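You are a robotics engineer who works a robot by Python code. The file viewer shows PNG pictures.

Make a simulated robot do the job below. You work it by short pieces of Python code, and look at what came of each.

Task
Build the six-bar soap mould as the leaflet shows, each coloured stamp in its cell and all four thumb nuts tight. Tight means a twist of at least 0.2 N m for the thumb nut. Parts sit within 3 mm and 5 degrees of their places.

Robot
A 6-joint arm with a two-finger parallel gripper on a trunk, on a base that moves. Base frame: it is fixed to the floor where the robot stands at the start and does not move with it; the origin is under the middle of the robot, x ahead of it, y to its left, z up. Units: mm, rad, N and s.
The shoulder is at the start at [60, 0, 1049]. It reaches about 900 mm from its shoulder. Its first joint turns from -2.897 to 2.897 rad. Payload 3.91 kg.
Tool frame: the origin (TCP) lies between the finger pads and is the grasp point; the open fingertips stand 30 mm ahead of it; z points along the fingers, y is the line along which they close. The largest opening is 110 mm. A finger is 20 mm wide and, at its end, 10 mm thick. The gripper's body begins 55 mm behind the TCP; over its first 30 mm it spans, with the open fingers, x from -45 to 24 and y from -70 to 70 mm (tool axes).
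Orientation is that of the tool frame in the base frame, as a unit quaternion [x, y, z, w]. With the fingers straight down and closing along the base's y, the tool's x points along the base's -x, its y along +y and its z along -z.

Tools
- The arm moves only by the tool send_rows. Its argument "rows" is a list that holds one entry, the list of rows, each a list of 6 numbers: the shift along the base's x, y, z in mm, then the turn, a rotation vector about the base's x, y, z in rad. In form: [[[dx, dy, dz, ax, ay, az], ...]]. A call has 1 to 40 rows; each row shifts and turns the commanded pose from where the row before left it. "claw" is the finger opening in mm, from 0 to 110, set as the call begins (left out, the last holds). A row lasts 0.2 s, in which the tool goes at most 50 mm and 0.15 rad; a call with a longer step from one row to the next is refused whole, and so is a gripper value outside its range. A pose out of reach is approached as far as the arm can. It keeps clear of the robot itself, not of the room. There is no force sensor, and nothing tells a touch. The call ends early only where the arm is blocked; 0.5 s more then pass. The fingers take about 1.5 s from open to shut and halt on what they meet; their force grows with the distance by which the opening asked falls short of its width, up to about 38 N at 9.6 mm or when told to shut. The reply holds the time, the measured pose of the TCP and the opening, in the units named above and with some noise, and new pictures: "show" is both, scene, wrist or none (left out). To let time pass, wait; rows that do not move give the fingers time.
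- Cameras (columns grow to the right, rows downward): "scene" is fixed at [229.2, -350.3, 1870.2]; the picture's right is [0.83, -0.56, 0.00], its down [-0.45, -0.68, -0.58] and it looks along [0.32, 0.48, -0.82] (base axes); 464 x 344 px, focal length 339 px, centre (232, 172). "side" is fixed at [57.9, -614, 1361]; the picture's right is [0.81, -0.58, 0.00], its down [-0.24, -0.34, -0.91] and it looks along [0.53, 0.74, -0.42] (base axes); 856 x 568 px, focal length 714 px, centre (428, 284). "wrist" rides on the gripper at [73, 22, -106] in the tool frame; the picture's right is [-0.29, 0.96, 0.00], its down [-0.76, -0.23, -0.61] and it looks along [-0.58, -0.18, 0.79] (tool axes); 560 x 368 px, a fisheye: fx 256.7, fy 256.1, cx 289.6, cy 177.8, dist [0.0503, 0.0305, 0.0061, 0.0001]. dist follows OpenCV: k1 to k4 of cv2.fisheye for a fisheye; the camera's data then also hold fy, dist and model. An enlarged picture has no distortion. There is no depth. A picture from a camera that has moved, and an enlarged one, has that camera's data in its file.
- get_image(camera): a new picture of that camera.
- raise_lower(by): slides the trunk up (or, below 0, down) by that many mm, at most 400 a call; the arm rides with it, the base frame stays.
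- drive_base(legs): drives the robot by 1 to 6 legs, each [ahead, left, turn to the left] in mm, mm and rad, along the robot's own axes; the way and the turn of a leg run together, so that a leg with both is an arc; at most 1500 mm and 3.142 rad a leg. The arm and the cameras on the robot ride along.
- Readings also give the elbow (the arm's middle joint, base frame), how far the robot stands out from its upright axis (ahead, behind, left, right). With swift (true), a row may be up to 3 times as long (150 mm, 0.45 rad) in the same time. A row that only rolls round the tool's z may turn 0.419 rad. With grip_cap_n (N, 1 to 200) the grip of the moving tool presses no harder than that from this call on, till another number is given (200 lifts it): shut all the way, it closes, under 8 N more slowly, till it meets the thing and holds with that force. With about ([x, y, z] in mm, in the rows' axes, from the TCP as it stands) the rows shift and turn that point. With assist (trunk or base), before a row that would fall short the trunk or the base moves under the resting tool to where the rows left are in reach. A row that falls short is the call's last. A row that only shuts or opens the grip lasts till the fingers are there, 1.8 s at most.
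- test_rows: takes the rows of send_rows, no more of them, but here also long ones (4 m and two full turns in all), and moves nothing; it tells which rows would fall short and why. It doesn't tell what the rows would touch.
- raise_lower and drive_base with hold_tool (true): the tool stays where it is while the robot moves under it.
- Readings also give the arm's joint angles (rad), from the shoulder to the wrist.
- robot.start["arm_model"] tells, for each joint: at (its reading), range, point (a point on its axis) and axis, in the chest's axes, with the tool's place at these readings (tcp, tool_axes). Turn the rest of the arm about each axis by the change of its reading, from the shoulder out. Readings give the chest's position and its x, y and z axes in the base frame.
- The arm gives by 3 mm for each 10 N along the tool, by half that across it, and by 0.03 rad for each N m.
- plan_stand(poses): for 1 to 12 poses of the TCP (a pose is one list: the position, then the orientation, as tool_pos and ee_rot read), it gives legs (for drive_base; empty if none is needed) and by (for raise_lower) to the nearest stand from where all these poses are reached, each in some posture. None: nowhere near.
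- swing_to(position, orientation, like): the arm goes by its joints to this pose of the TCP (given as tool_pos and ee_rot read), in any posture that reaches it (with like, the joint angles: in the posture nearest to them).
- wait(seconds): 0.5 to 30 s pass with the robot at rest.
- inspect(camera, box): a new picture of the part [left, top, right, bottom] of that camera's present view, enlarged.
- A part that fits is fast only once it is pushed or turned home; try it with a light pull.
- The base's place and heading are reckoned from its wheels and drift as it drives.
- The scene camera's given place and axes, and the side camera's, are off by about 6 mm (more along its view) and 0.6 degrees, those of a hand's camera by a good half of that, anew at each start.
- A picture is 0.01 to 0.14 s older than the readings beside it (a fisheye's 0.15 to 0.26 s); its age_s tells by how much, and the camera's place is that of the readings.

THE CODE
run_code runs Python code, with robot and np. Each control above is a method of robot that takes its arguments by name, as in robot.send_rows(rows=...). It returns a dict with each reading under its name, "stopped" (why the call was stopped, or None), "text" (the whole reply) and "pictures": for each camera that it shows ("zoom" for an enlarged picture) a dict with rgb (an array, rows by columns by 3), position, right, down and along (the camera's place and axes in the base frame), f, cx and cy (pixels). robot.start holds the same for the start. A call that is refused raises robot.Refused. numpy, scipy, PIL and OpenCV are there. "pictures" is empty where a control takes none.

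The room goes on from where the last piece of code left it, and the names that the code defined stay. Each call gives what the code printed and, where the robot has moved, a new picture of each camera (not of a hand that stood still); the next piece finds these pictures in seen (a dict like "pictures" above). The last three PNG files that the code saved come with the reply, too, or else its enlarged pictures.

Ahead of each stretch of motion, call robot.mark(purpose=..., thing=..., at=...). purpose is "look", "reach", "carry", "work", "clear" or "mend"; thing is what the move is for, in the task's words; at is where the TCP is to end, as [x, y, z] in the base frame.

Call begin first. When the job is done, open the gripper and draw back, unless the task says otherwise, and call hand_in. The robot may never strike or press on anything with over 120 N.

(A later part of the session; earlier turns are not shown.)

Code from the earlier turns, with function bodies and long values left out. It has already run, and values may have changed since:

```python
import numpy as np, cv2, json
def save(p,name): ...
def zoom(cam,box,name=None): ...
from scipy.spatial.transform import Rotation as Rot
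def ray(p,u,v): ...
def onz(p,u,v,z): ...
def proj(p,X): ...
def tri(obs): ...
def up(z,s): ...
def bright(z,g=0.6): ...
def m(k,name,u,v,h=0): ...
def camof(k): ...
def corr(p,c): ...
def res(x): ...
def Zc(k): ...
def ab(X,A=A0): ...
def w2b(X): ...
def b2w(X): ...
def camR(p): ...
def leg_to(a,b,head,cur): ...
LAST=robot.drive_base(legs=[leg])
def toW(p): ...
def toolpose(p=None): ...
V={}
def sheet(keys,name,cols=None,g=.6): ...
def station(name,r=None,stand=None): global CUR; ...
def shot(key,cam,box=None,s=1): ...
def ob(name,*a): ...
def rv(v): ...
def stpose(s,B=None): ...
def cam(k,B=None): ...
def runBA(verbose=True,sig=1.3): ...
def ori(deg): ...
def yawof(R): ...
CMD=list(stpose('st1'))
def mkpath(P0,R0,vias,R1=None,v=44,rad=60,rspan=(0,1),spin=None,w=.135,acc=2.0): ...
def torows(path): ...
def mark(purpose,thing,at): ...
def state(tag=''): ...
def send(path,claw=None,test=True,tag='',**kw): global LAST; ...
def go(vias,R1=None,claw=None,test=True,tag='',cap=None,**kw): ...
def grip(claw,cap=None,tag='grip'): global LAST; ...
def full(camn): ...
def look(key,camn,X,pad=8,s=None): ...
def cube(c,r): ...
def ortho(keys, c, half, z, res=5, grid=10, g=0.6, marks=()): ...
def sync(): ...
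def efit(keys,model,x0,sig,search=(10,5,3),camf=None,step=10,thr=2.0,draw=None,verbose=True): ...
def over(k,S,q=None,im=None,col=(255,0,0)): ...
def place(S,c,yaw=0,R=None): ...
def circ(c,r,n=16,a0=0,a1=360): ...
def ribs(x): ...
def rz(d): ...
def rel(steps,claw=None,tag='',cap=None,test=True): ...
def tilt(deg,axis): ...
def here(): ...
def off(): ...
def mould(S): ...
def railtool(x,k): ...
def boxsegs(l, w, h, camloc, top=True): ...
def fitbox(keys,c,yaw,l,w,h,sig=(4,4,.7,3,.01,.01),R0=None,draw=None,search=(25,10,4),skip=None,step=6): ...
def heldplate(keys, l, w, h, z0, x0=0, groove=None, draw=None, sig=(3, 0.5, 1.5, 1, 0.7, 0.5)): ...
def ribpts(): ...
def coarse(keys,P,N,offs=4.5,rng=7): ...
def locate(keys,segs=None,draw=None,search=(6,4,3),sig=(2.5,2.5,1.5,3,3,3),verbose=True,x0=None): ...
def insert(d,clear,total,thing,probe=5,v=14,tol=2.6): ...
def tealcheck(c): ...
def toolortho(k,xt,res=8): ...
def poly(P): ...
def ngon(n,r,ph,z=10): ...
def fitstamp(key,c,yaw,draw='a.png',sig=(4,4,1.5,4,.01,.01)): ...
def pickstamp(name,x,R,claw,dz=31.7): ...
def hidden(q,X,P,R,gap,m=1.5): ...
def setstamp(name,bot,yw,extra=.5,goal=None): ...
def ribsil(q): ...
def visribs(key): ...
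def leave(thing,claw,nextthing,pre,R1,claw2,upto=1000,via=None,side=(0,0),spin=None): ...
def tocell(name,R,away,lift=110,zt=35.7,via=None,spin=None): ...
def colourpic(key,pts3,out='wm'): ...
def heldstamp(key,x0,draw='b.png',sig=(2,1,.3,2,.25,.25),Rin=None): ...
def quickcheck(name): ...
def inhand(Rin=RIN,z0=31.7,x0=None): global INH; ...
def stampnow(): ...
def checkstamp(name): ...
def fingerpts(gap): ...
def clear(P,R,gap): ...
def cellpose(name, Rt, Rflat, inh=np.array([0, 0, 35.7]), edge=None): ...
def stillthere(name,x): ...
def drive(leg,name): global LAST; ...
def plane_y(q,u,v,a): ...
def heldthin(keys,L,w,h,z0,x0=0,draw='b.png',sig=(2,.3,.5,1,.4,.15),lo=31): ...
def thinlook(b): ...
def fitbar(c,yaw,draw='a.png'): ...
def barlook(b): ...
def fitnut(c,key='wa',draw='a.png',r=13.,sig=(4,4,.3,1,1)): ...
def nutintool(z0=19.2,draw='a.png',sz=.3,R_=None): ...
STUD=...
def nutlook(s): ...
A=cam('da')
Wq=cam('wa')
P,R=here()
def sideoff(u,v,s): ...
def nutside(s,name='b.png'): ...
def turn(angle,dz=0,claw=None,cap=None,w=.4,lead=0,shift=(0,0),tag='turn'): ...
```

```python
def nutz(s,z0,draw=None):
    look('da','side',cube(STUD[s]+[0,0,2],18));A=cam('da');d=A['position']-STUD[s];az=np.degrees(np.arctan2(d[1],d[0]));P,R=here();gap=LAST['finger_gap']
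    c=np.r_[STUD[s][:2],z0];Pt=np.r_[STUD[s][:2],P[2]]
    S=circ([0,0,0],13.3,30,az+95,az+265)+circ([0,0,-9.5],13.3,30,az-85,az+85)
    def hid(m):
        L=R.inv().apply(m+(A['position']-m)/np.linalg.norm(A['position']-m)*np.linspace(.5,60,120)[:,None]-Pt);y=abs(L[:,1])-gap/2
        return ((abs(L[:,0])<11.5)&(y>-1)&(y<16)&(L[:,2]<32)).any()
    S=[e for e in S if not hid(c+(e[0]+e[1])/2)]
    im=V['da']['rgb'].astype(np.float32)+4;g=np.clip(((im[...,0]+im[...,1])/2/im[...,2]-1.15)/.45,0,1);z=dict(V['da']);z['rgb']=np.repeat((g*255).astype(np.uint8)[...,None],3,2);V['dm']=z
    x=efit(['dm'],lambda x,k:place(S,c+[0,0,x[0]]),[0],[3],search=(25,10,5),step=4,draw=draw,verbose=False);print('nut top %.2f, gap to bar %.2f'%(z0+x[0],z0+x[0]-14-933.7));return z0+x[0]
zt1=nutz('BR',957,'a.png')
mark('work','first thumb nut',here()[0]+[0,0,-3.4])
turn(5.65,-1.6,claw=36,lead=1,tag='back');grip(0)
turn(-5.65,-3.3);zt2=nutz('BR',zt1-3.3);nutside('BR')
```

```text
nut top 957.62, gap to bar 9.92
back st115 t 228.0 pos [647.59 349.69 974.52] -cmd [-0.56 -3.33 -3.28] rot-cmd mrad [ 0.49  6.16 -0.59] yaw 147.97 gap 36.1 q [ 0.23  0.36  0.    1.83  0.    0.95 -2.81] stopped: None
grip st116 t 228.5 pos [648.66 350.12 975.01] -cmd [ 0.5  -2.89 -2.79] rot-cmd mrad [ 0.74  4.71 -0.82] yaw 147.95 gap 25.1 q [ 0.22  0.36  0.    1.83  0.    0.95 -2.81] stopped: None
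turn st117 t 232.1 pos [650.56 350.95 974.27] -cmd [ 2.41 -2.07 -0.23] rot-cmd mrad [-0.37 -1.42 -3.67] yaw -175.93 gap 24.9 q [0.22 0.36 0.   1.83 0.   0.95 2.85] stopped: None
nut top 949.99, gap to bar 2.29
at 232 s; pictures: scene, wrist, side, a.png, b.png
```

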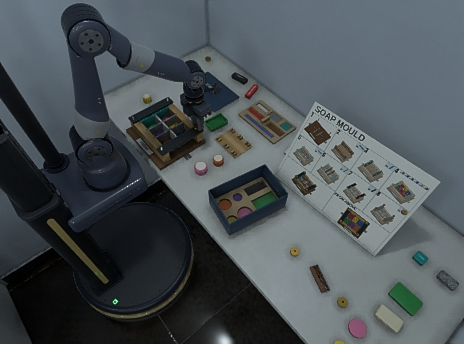

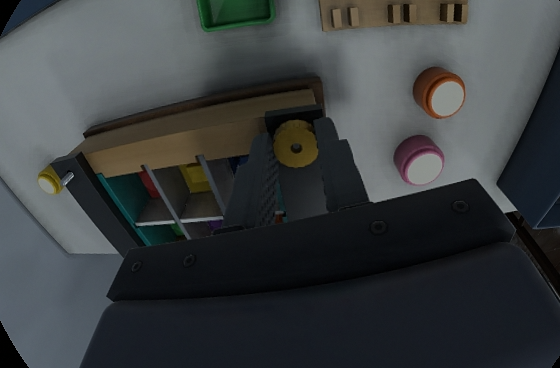

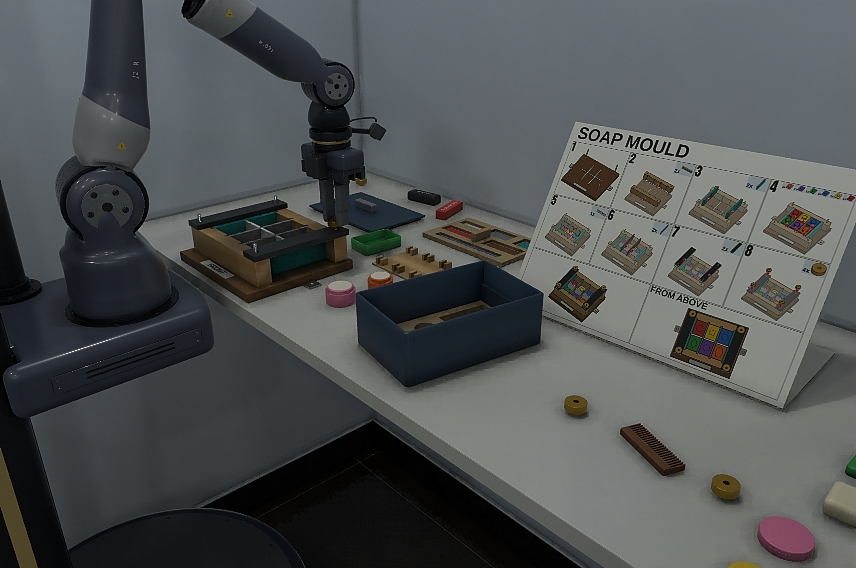

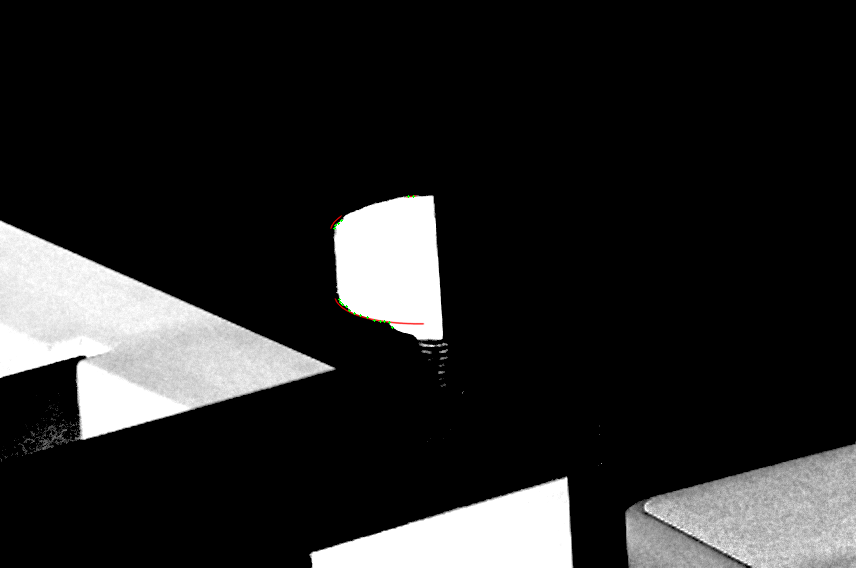

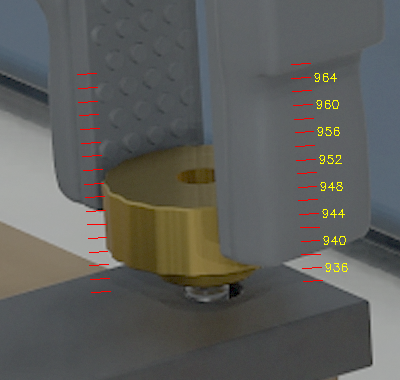

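```python
P,R=here();n=nutintool(P[2]-950,sz=.5);print('nut in world',P+R.apply(n))
look('sa','scene',cube(STUD['BR']+[0,0,2],18));sheet(['da'],'b.png',g=.5);sheet(['sa'],'c.png',g=.5)
```

```text
fit [-1.72 -0.01 23.98] sd [0.08 0.03 0.15] n 180 inl 0.71
nut in world [648.88 350.83 950.29]
at 232 s; pictures: a.png, b.png, c.png
```

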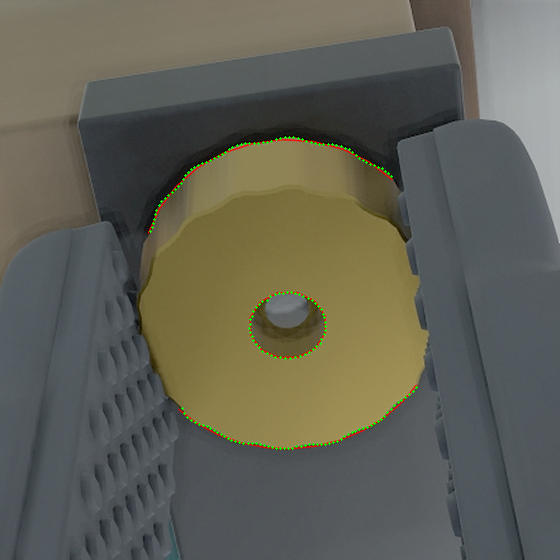

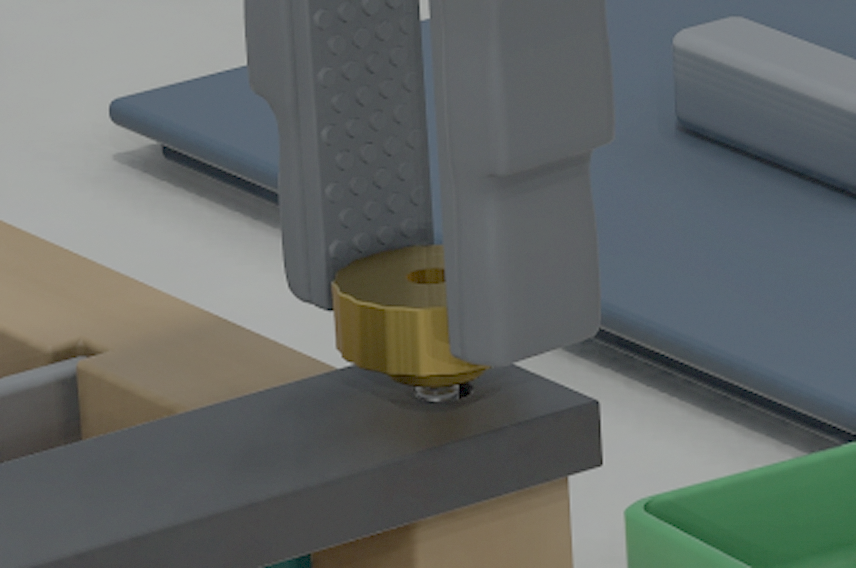

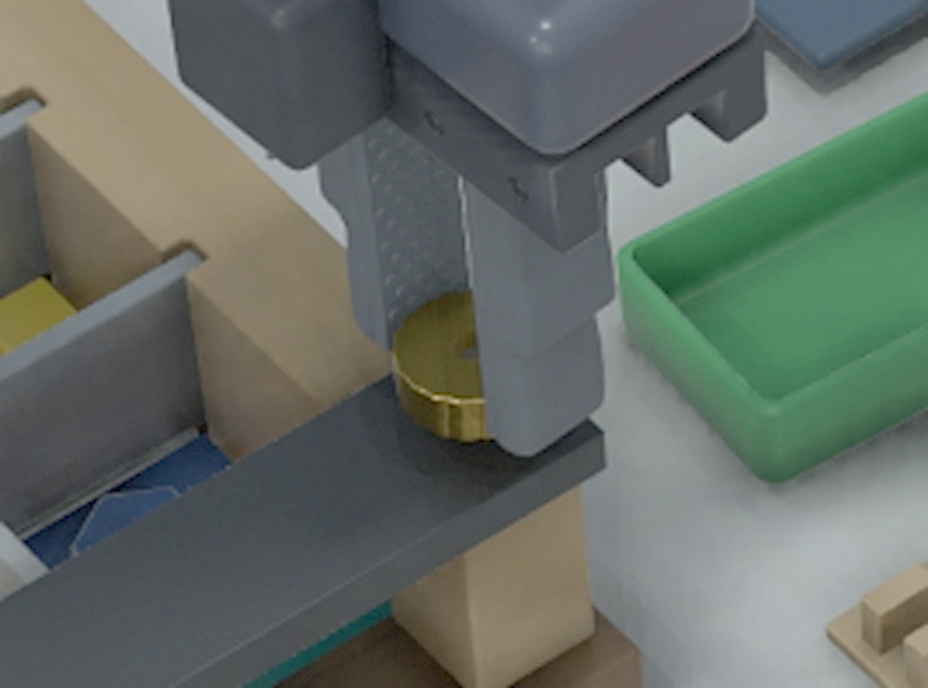

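```python
print(CMD[0], yawof(CMD[1]))
```

```text
[648.15 353.02 974.5 ] -175.72115424891516
at 232 s; pictures: none, as the robot has not moved
```

```python
print(LAST['text'])
nutside('BR','b.png')
x=nutintool(24,sz=2);print(x)
print(here()[0], yawof(here()[1]))
```

```text
clock: 232.1
tool_pos: [605.2, 427.5, 974.3]
ee_rot: [0.996, 0.094, 0.0, 0.0]
finger_gap: 24.9
joint angles: [0.22, 0.365, 0.0, 1.831, 0.003, 0.946, 2.847]
elbow: [347.4, 451.3, 1399.8]
joints allow a turn about the tool's z of: [0.175, -5.76]
trunk travel left (down, up): [-488.0, 102.0]
robot x, y, heading: [185.5, 452.6, 0.116]
stands out: [510.0, 296.0, 296.0, 296.0]
chest position: [188.9, 456.4, 1048.7]
chest axes: [[0.9933, 0.1153, -0.0005], [-0.1153, 0.9933, -0.0005], [0.0004, 0.0005, 1.0]]
fit [-1.68  0.   23.91] sd [0.09 0.03 0.15] n 180 inl 0.71
[-1.68  0.   23.91]
[650.56 350.95 974.27] -175.93113047503243
at 232 s; pictures: b.png, a.png
```

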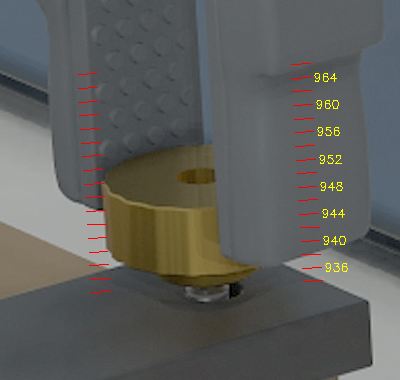

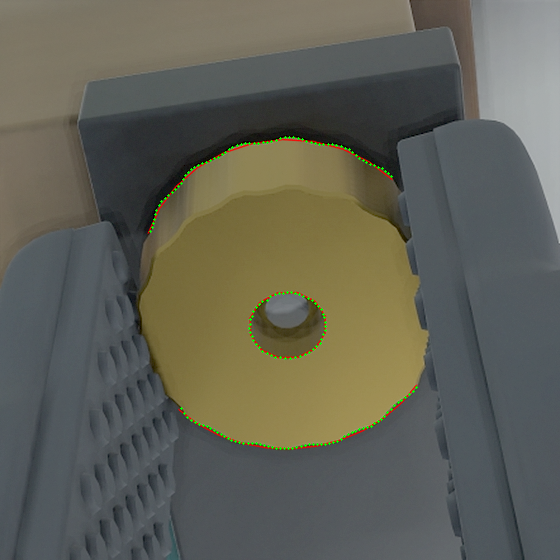

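```python
mark('work','thumb nut (back right)',CMD[0]+[0,0,-4])
turn(5.65,-4.0,claw=36,lead=1,shift=(-.2,0.3))
x=nutintool(18.,sz=2);P,R=here();print(P,P+R.apply(x))
nutside('BR','b.png');nutz('BR',950)
```

```text
turn st118 t 236.2 pos [647.84 350.16 967.18] -cmd [-0.12 -3.15 -3.32] rot-cmd mrad [-5.27  6.43  2.71] yaw 148.15 gap 35.8 q [ 0.22  0.38  0.    1.83 -0.01  0.93 -2.8 ] stopped: None
fit [-1.44 -0.83 17.21] sd [0.08 0.03 0.13] n 221 inl 0.67
[647.84 350.16 967.18] [646.94 351.54 949.97]
nut top 950.06, gap to bar 2.36
at 236 s; pictures: scene, wrist, side, a.png, b.png
```

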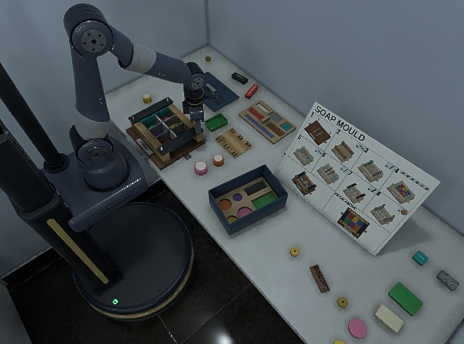

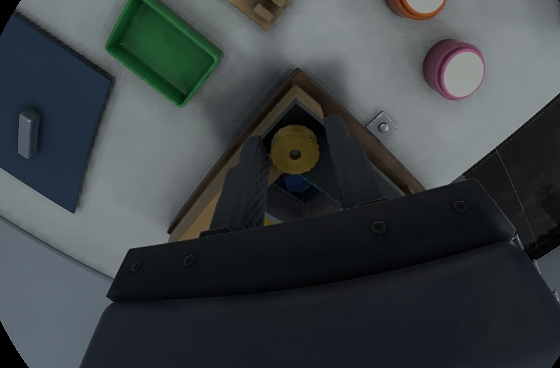

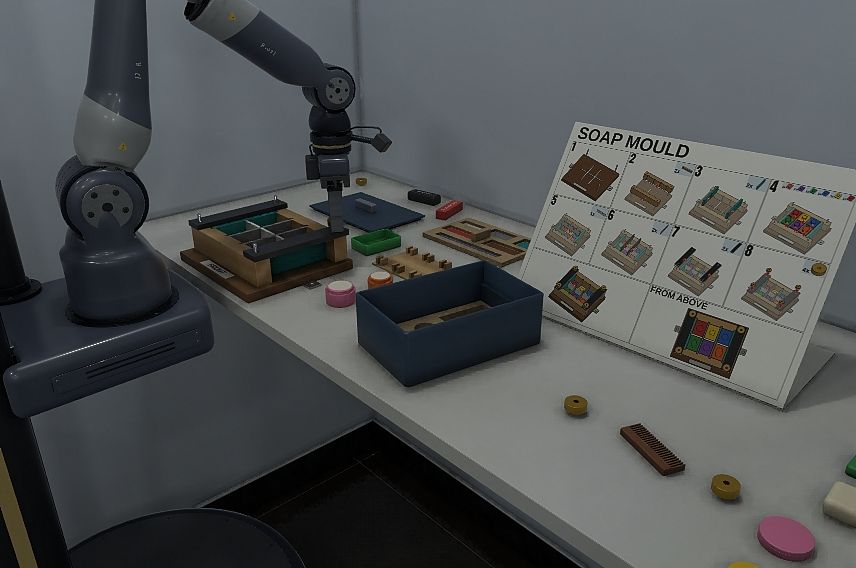

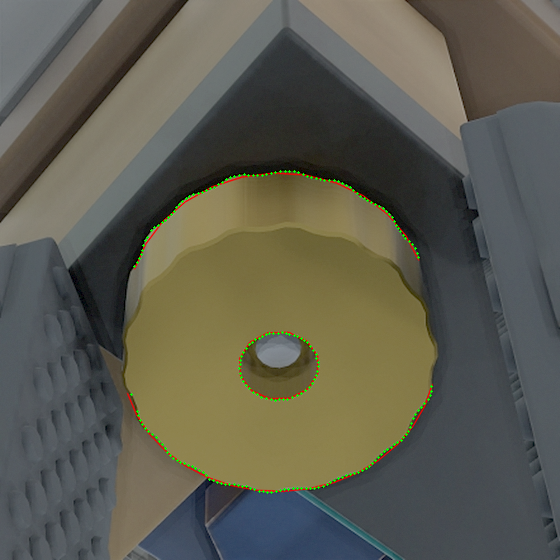

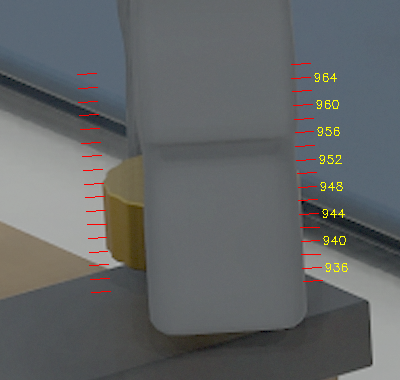

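```python
mark('work','thumb nut (back right)',CMD[0]+[-.8,1.2,-1.1])
rel([[-.8,1.2,0]],claw=0,cap=25)
grip(0)
x=nutintool(17.2,sz=2,draw='c.png')
turn(-5.65,-1.1)
x=nutintool(17.2,sz=2);P,R=here();print(P,P+R.apply(x))
nutside('BR','b.png');nutz('BR',949)
```

```text
st119 t 237.1 pos [647.8  350.77 966.53] -cmd [ 0.64 -3.75 -3.97] rot-cmd mrad [-1.86  2.61  3.14] yaw 148.18 gap 25.1 q [ 0.22  0.38  0.    1.84  0.    0.93 -2.81] stopped: None
grip st120 t 237.4 pos [647.8  350.77 966.53] -cmd [ 0.65 -3.75 -3.97] rot-cmd mrad [-1.83  2.56  3.17] yaw 148.18 gap 25.1 q [ 0.22  0.38  0.    1.84  0.    0.93 -2.81] stopped: None
fit [-0.21  0.04 16.98] sd [0.08 0.03 0.13] n 190 inl 0.70
turn st121 t 241.1 pos [647.48 351.69 966.  ] -cmd [ 0.32 -2.83 -3.4 ] rot-cmd mrad [-5.23  0.38 -3.53] yaw -175.92 gap 25.1 q [ 0.22  0.38  0.    1.84 -0.    0.92  2.85] stopped: None
fit [-0.24  0.03 17.06] sd [0.08 0.03 0.13] n 189 inl 0.70
[647.48 351.69 966.  ] [647.24 351.55 948.94]
nut top 948.95, gap to bar 1.25
at 241 s; pictures: scene, wrist, side, c.png, a.png, b.png
```

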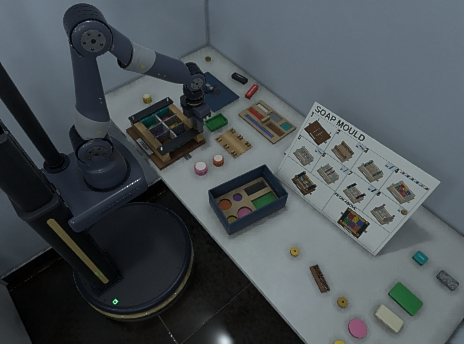

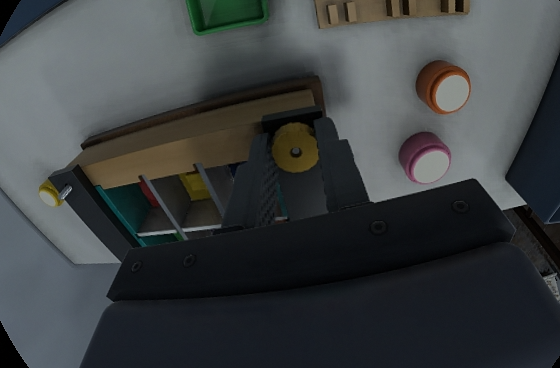

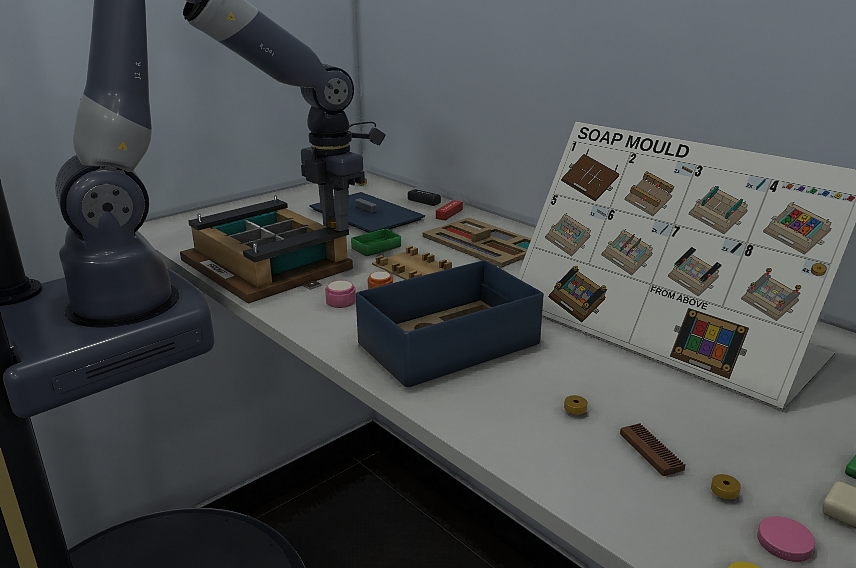

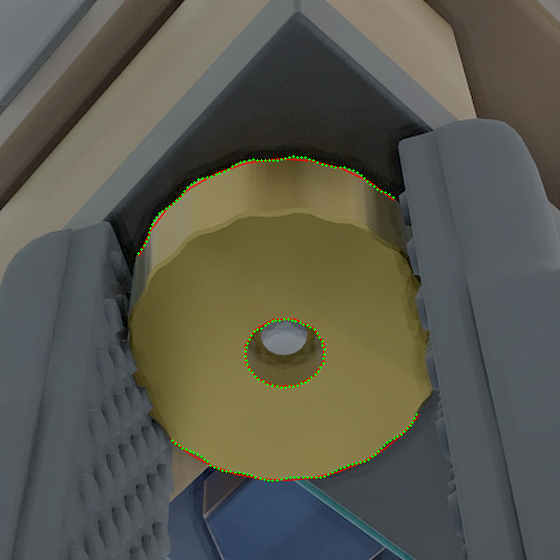

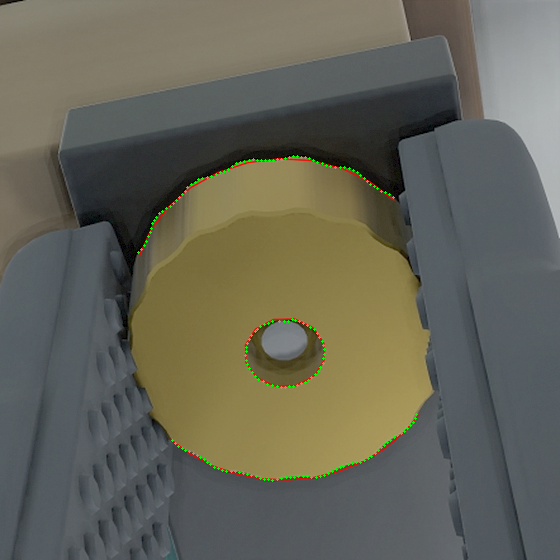

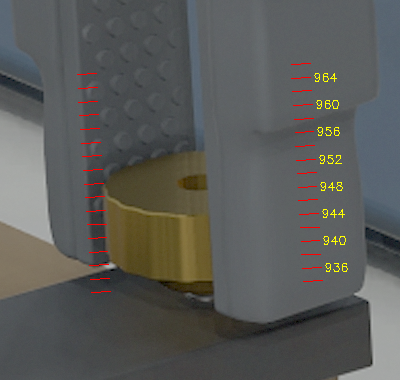

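```python
def stroke(dzb=1.1,dz=-1.1,ang=5.65,fwd=None,cap=25,shift=(0,0),claw=33):
    turn(ang,dzb,claw=claw,lead=1,shift=shift)
    grip(0,cap)
    shot('w0','wrist',[255,100,335,185])
    turn(-(fwd or ang),dz)
mark('work','thumb nut (back right)',CMD[0])
stroke()
x=nutintool(17.2,sz=2,draw=None);P,R=here();print(P,P+R.apply(x))
sheet(['w0','wa'],'a.png',g=.6)
nutside('BR','b.png');nutz('BR',948)
```

```text
turn st122 t 245.1 pos [646.22 350.36 966.88] -cmd [-0.93 -4.16 -3.62] rot-cmd mrad [-0.52  2.99 -0.17] yaw 147.99 gap 33.0 q [ 0.22  0.38  0.    1.84  0.    0.93 -2.81] stopped: None
grip st123 t 246.0 pos [647.69 350.25 968.3 ] -cmd [ 0.54 -4.27 -2.2 ] rot-cmd mrad [ 0.51  2.16 -0.08] yaw 148.00 gap 25.1 q [ 0.22  0.37  0.    1.84  0.    0.93 -2.81] stopped: None
turn st124 t 249.6 pos [646.53 351.04 966.6 ] -cmd [-0.62 -3.48 -2.8 ] rot-cmd mrad [-1.73  1.7  -3.35] yaw -175.91 gap 25.1 q [0.22 0.38 0.   1.84 0.   0.93 2.85] stopped: None
fit [ 0.35 -0.   19.2 ] sd [0.08 0.03 0.14] n 187 inl 0.71
[646.53 351.04 966.6 ] [646.85 351.03 947.41]
nut top 948.04, gap to bar 0.34
at 250 s; pictures: scene, wrist, side, a.png, b.png
```

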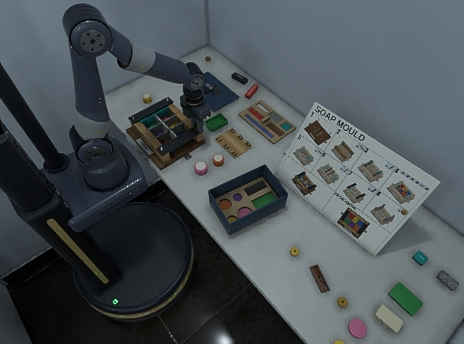

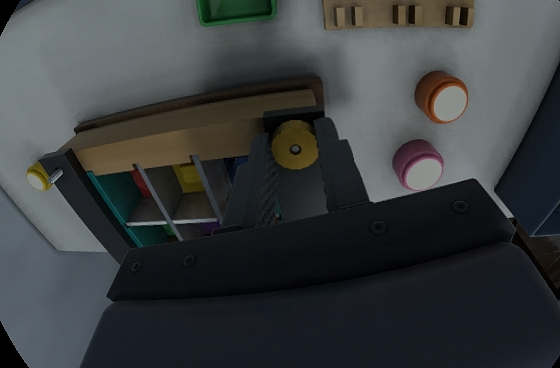

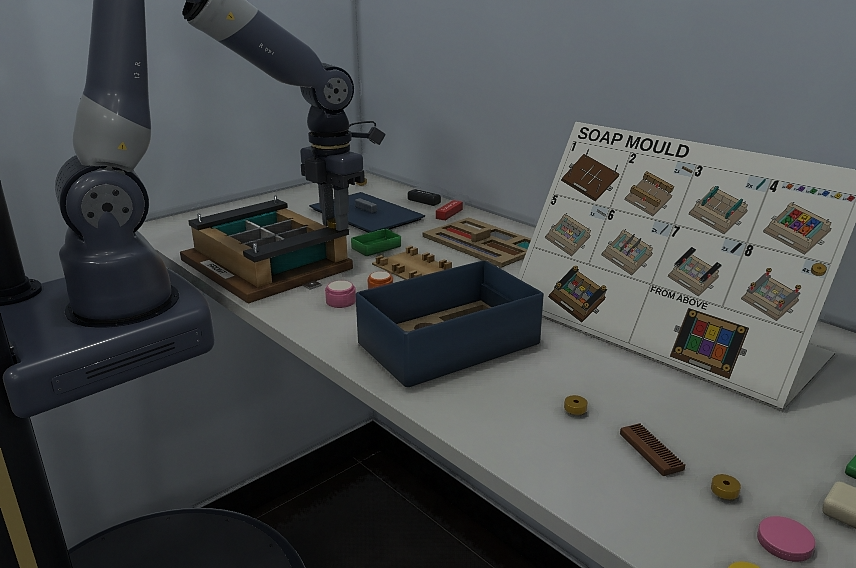

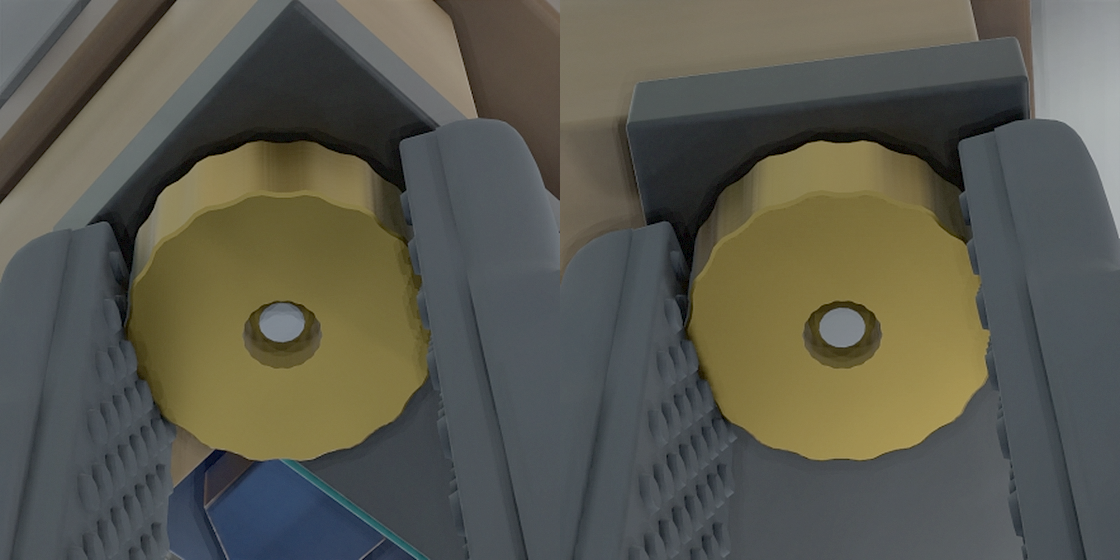

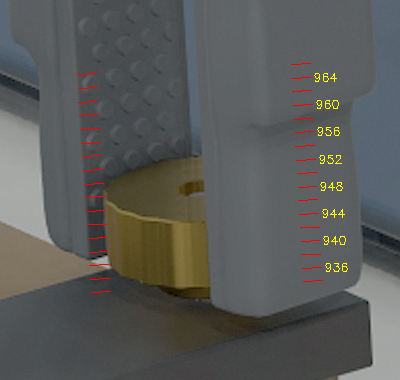

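```python
from scipy.ndimage import map_coordinates, gaussian_filter
def polar(key,x,Rn=None):
    q=cam(key);P,R=stpose(VS[key]) if 'VS' in globals() else here()
    th=np.radians(np.arange(0,360,.5));rr=np.arange(11,15.5,.05)
    pts=np.stack([np.outer(np.cos(th),rr)+x[0],np.outer(np.sin(th),rr)+x[1],np.full((len(th),len(rr)),x[2])],-1).reshape(-1,3)
    uv=proj(q,P+R.apply(pts));im=V[key]['rgb'].astype(np.float32)
    return np.stack([map_coordinates(im[...,c],[uv[:,1],uv[:,0]],order=1) for c in range(3)],-1).reshape(len(th),len(rr),3)
print([k for k in V['wa'].keys()], V['wa'].get('st'), V['w0'].get('st'))
```

```text
['position', 'right', 'down', 'along', 'f', 'cx', 'cy', 'age_s', 'rgb', 'cam', 'st'] st124 st123
at 250 s; pictures: none, as the robot has not moved
```

```python
def polar(key,x):
    q=cam(key);P,R=stpose(V[key]['st'])
    th=np.radians(np.arange(0,360,.5));rr=np.arange(11,15.5,.05)
    pts=np.stack([np.outer(np.cos(th),rr)+x[0],np.outer(np.sin(th),rr)+x[1],np.full((len(th),len(rr)),x[2])],-1).reshape(-1,3)
    uv=proj(q,P+R.apply(pts));im=V[key]['rgb'].astype(np.float32)
    return np.stack([map_coordinates(im[...,c],[uv[:,1],uv[:,0]],order=1) for c in range(3)],-1).reshape(len(th),len(rr),3)
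def phase(key,x):
    # knurl phase (deg, mod 20) from the rim on the camera's side of the top face, against the dark background
    p=polar(key,x)+4;g=np.clip(((p[...,0]+p[...,1])/2/p[...,2]-1.15)/.45,0,1)
    r=11+g.sum(1)*.05;th=np.arange(0,360,.5)
    return th,r
import PIL.Image as PI
ims=[polar(k,x).transpose(1,0,2) for k in('w0','wa')]
PI.fromarray(np.clip(255*(np.vstack(ims)/255)**.6,0,255).astype(np.uint8)).resize((1440,360)).save('a.png')
```

```text
at 250 s; pictures: a.png
```

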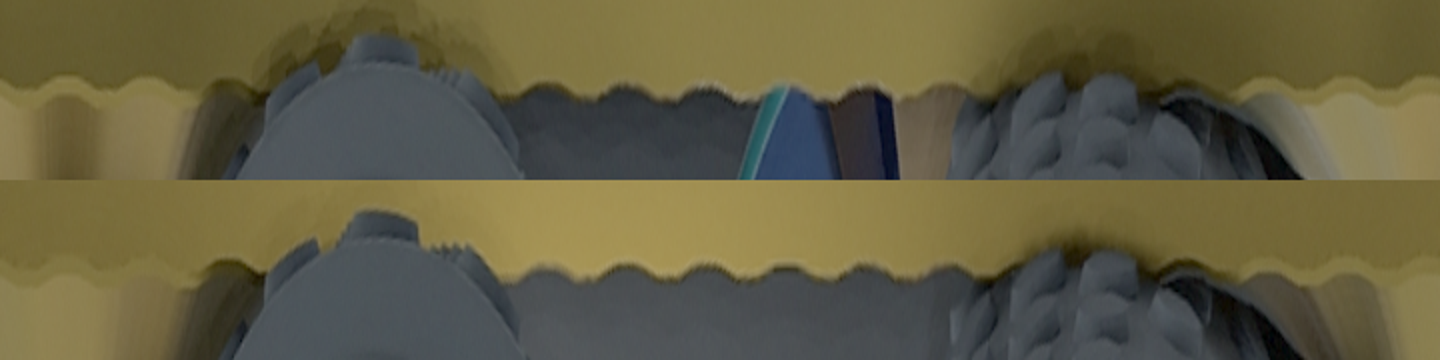

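```python
def phase(key,x):
    p=polar(key,x)+4;th=np.arange(0,360,.5);m=(th>=140)&(th<220)
    pp=gaussian_filter(p,(1,1.5,0));d=np.linalg.norm(np.diff(pp,axis=1),axis=2)
    w=d[:,28:64]**4;r=11+(28.5+(w*np.arange(36)).sum(1)/w.sum(1))*.05
    t=np.radians(th[m]);A=np.stack([np.cos(18*t),np.sin(18*t),np.ones_like(t),t-t.mean(),(t-t.mean())**2],1)
    c=np.linalg.lstsq(A,r[m],rcond=None)[0]
    return round(float(np.degrees(np.arctan2(c[1],c[0]))/18%20),1),round(float(np.hypot(c[0],c[1])),2)
print(phase('w0',x),phase('wa',x))
def q7(): return LAST['joint angles'][6]
mark('work','thumb nut (back right)',CMD[0])
turn(3.6,0,claw=33,lead=1)
grip(0,25)
x=nutintool(19.3,sz=2,draw=None);print('phase',phase('wa',x));V['w0']=V['wa']
turn(-2.0,-.2)
x=nutintool(19.3,sz=2,draw=None);print('phase',phase('wa',x));P,R=here();print(P,P+R.apply(x))
sheet(['w0','wa'],'a.png',g=.6)
```

```text
(6.5, 0.18) (6.4, 0.18)
turn st125 t 252.4 pos [646.16 352.51 966.22] -cmd [-0.99 -2.01 -3.18] rot-cmd mrad [2.75 4.21 2.64] yaw 30.70 gap 32.9 q [ 0.22  0.38  0.    1.84  0.    0.92 -0.76] stopped: None
grip st126 t 253.0 pos [646.59 352.76 965.89] -cmd [-0.56 -1.76 -3.51] rot-cmd mrad [1.75 3.31 4.64] yaw 30.81 gap 25.6 q [ 0.22  0.38  0.    1.84  0.    0.92 -0.76] stopped: None
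fit [ 0.38  0.05 17.73] sd [0.08 0.03 0.14] n 190 inl 0.74
phase (13.2, 0.12)
turn st127 t 254.6 pos [648.58 351.78 965.66] -cmd [ 1.43 -2.74 -3.54] rot-cmd mrad [ 2.44 -4.44  2.96] yaw -83.88 gap 25.5 q [0.22 0.38 0.   1.85 0.   0.92 1.24] stopped: None
fit [ 0.4   0.03 17.71] sd [0.08 0.03 0.14] n 189 inl 0.71
phase (13.2, 0.18)
[648.58 351.78 965.66] [648.65 352.22 947.95]
at 255 s; pictures: scene, wrist, side, a.png
```

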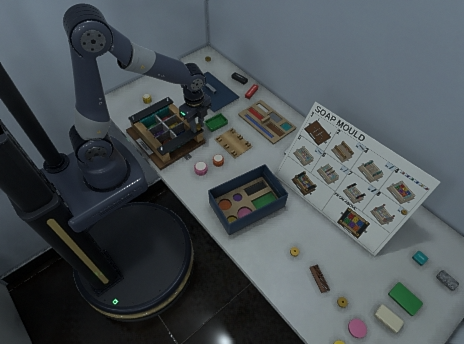

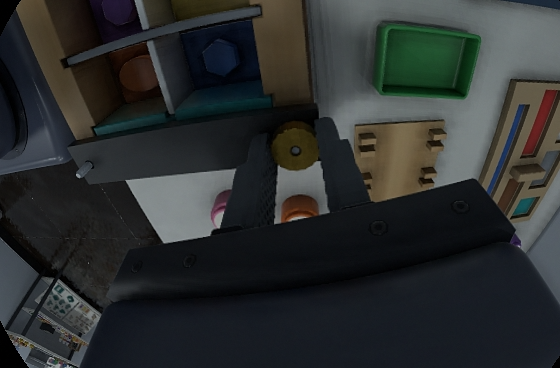

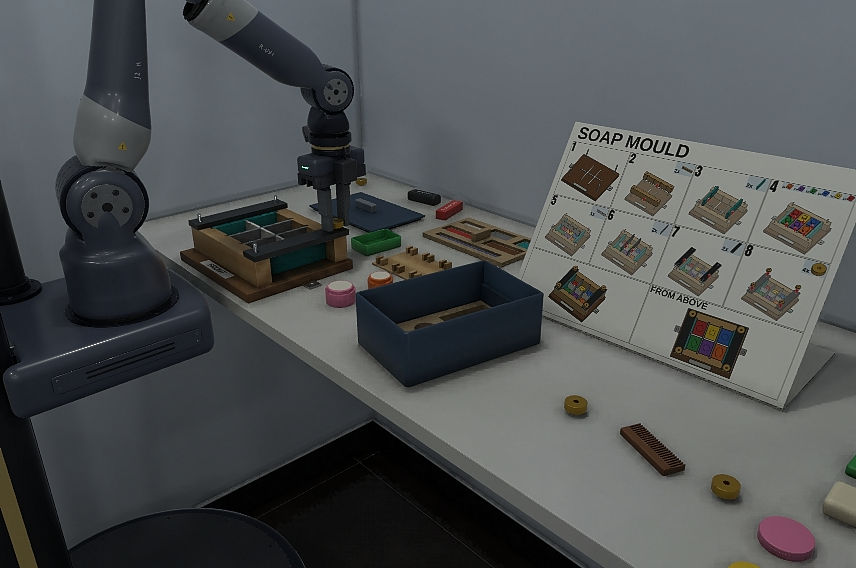

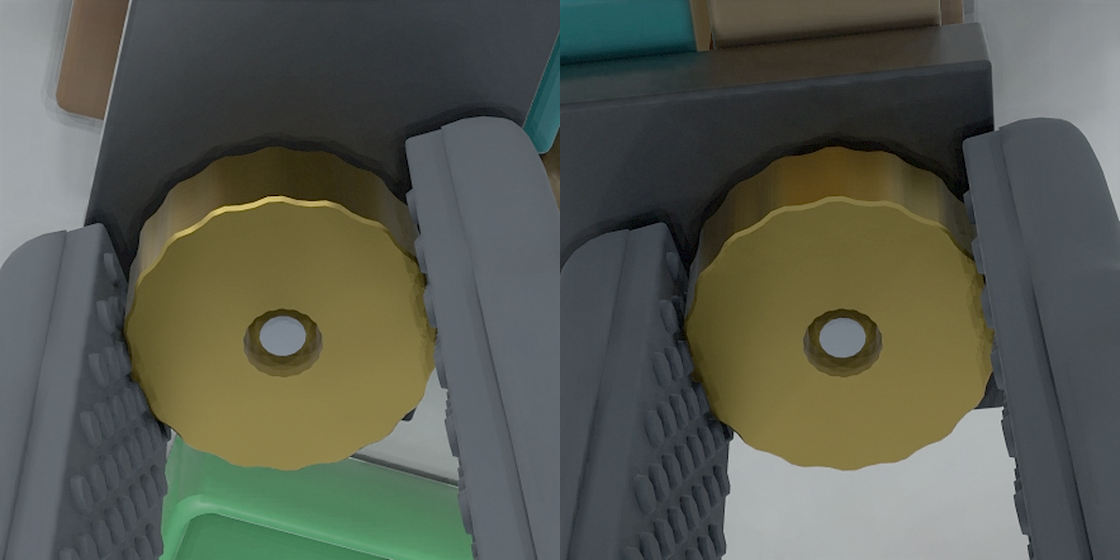

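```python
nutz('BR',947.7);nutside('BR','c.png')
turn(-1.6,-.15)
x=nutintool(17.7,sz=2,draw=None);print('phase',phase('wa',x));P,R=here();print(P,P+R.apply(x))
sheet(['w0','wa'],'a.png',g=.6);nutz('BR',947.7);nutside('BR','b.png')
```

```text
nut top 947.88, gap to bar 0.18
turn st128 t 255.9 pos [647.57 351.53 965.41] -cmd [ 0.42 -2.98 -3.64] rot-cmd mrad [-5.01  0.49  0.99] yaw -175.66 gap 25.5 q [ 0.22  0.38  0.    1.85 -0.    0.92  2.85] stopped: None
fit [ 0.36  0.03 17.79] sd [0.08 0.03 0.14] n 190 inl 0.71
phase (13.3, 0.18)
[647.57 351.53 965.41] [647.92 351.44 947.61]
nut top 947.49, gap to bar -0.21
at 256 s; pictures: scene, wrist, side, c.png, a.png, b.png
```

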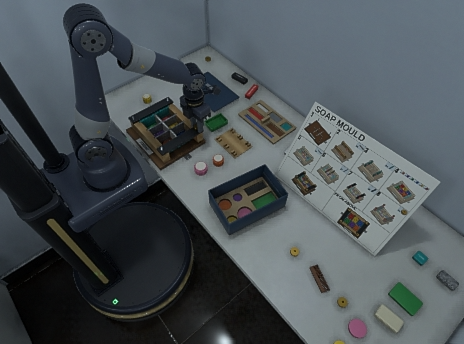

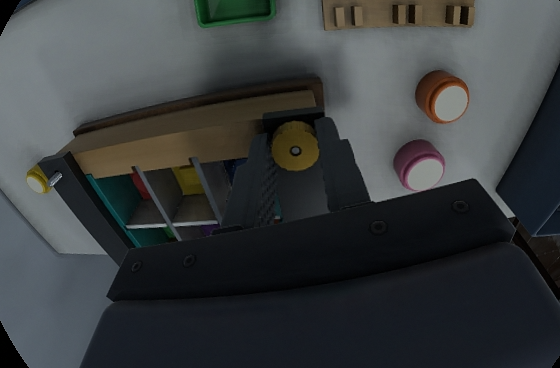

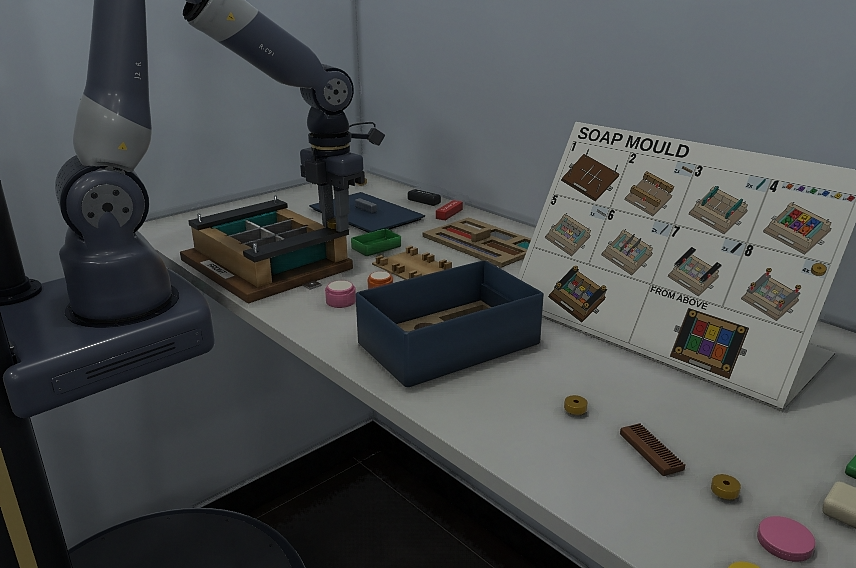

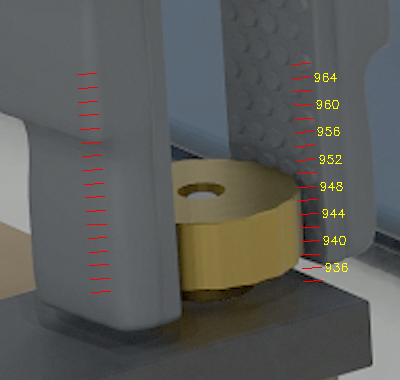

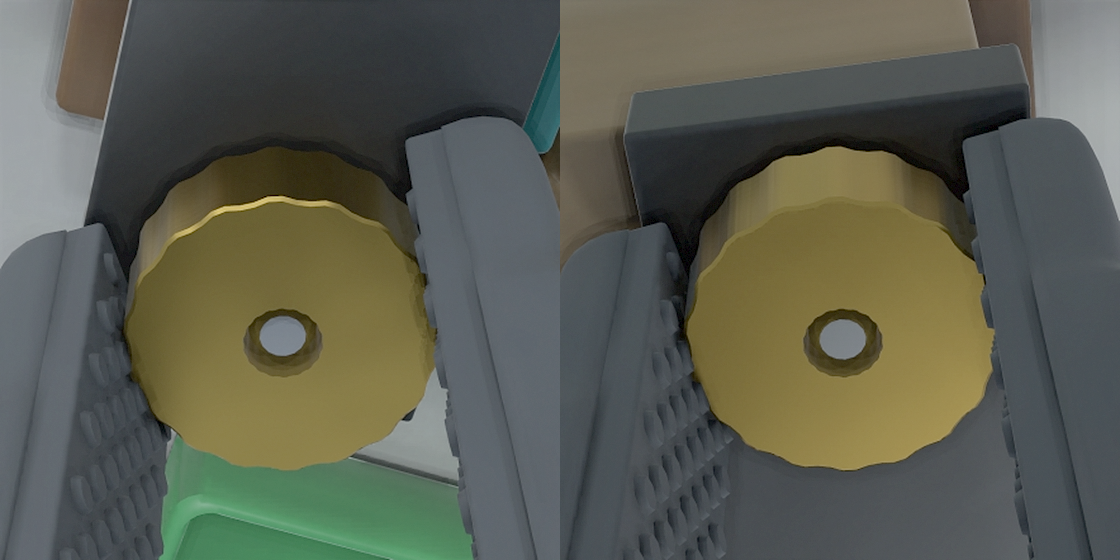

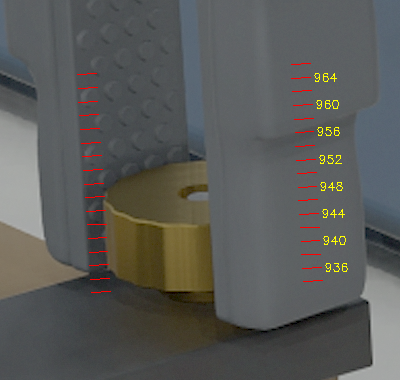

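```python
mark('work','thumb nut (back right)',CMD[0]+[0,0,1])
turn(5.65,1.3,claw=33,lead=1)
grip(0,25)
def chk(z0=19.):
    x=nutintool(z0,sz=2,draw=None);P,R=here();print('phase',phase('wa',x),'nut',P+R.apply(x),'wind-up',round((R*CMD[1].inv()).as_rotvec()[2]*1000,1));return x
x=chk();V['w0']=V['wa']
turn(-2.8,-.3)
x=chk(x[2])
sheet(['w0','wa'],'a.png',g=.6);nutside('BR','b.png')
```

```text
turn st129 t 259.9 pos [647.39 351.36 966.83] -cmd [ 0.24 -3.16 -3.52] rot-cmd mrad [-2.99  6.73  5.83] yaw 148.33 gap 33.0 q [ 0.22  0.38  0.    1.84 -0.    0.93 -2.81] stopped: None
grip st130 t 260.6 pos [647.43 351.44 967.56] -cmd [ 0.27 -3.08 -2.79] rot-cmd mrad [-4.54  4.64 -2.22] yaw 147.87 gap 25.9 q [ 0.22  0.38  0.    1.84 -0.01  0.93 -2.8 ] stopped: None
fit [-0.52  0.07 19.58] sd [0.08 0.03 0.14] n 187 inl 0.71
phase (17.0, 0.18) nut [646.86 351.57 947.99] wind-up -2.2
turn st131 t 262.6 pos [646.74 352.18 967.45] -cmd [-0.42 -2.34 -2.6 ] rot-cmd mrad [ 3.01  4.64 -2.17] yaw -12.55 gap 25.8 q [ 0.22  0.38  0.    1.84  0.    0.93 -0.01] stopped: None
fit [-0.43  0.04 19.68] sd [0.08 0.03 0.15] n 187 inl 0.69
phase (16.6, 0.2) nut [647.07 352.19 947.77] wind-up -2.2
at 263 s; pictures: scene, wrist, side, a.png, b.png
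```

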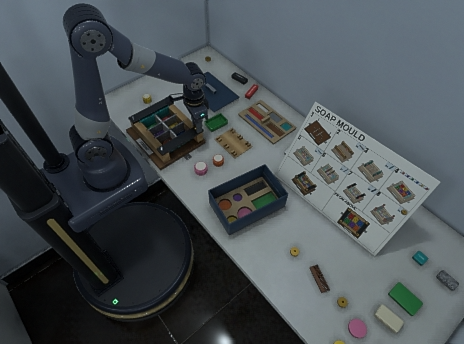

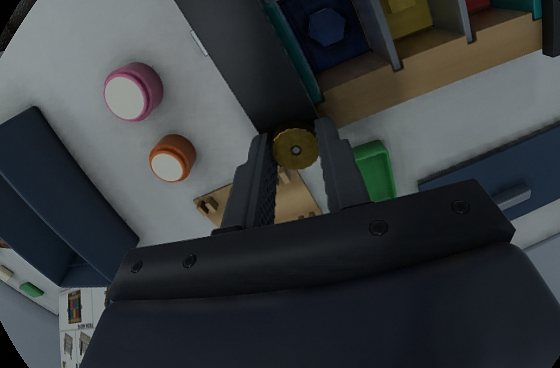

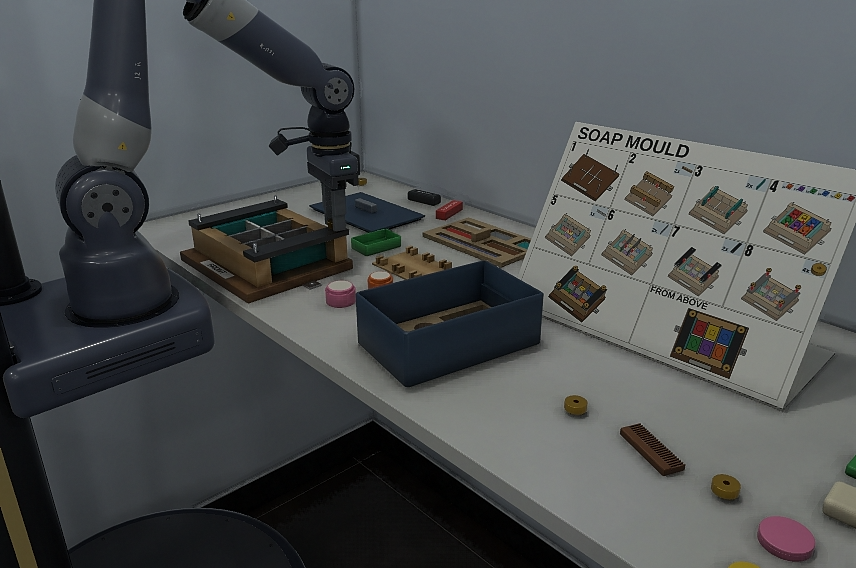

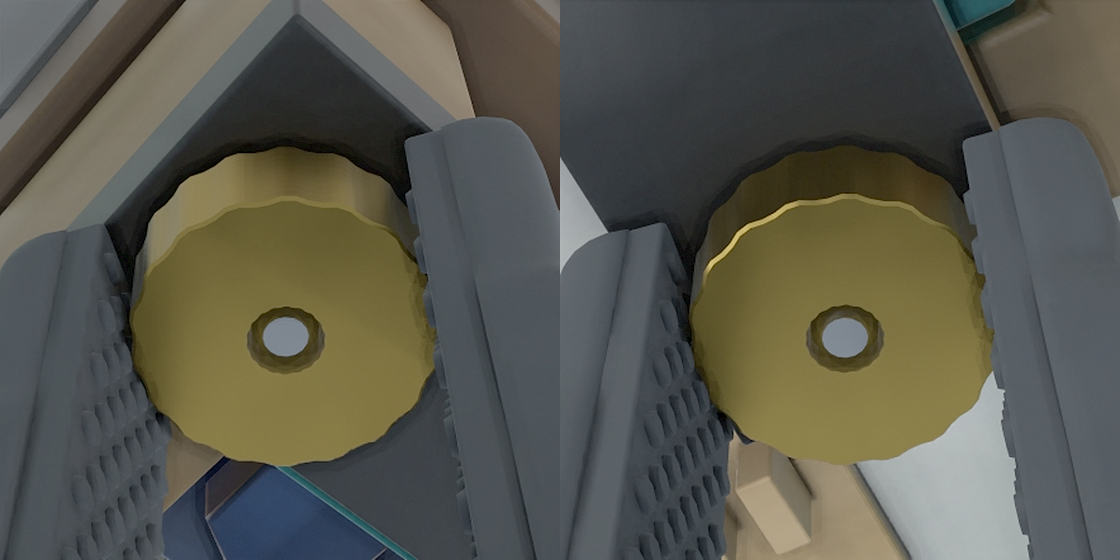

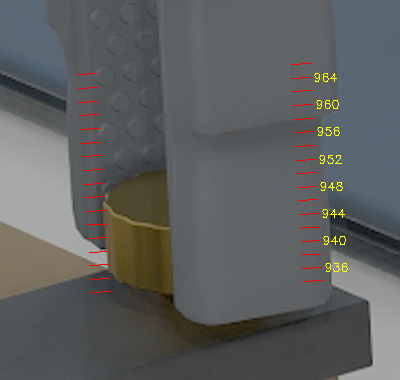

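```python
def tipdepth(key,x):
    q=cam(key);P,R=stpose(V[key]['st']);c=proj(q,P+R.apply(x))[0];im=V[key]['rgb'].astype(np.float32)+4
    g=(im[...,2]/((im[...,0]+im[...,1])/2)>.9);yy,xx=np.mgrid[:g.shape[0],:g.shape[1]];g&=np.hypot(xx-c[0],yy-c[1])<42
    m=np.array([xx[g].mean(),yy[g].mean()]);d=proj(q,P+R.apply(np.array(x)+[0,0,1]))[0]-c
    return round(float((m-c)@d/(d@d)),2),int(g.sum())
print(tipdepth('w0',[-.52,.07,19.58]),tipdepth('wa',x))
V['w0']=V['wa']
turn(-np.radians(50),-.1)
x=chk(x[2]);print(tipdepth('wa',x))
sheet(['w0','wa'],'a.png',g=.6)
```

```text
(0.55, 1418) (0.14, 1426)
turn st132 t 263.8 pos [647.18 352.08 966.27] -cmd [ 0.03 -2.43 -3.68] rot-cmd mrad [ 6.37 -0.04  2.15] yaw -62.30 gap 25.8 q [0.22 0.38 0.   1.84 0.01 0.93 0.86] stopped: None
fit [-0.33  0.05 19.53] sd [0.08 0.03 0.14] n 186 inl 0.71
phase (18.1, 0.2) nut [647.38 351.94 946.74] wind-up 2.2
(0.01, 1420)
at 264 s; pictures: scene, wrist, side, a.png
```

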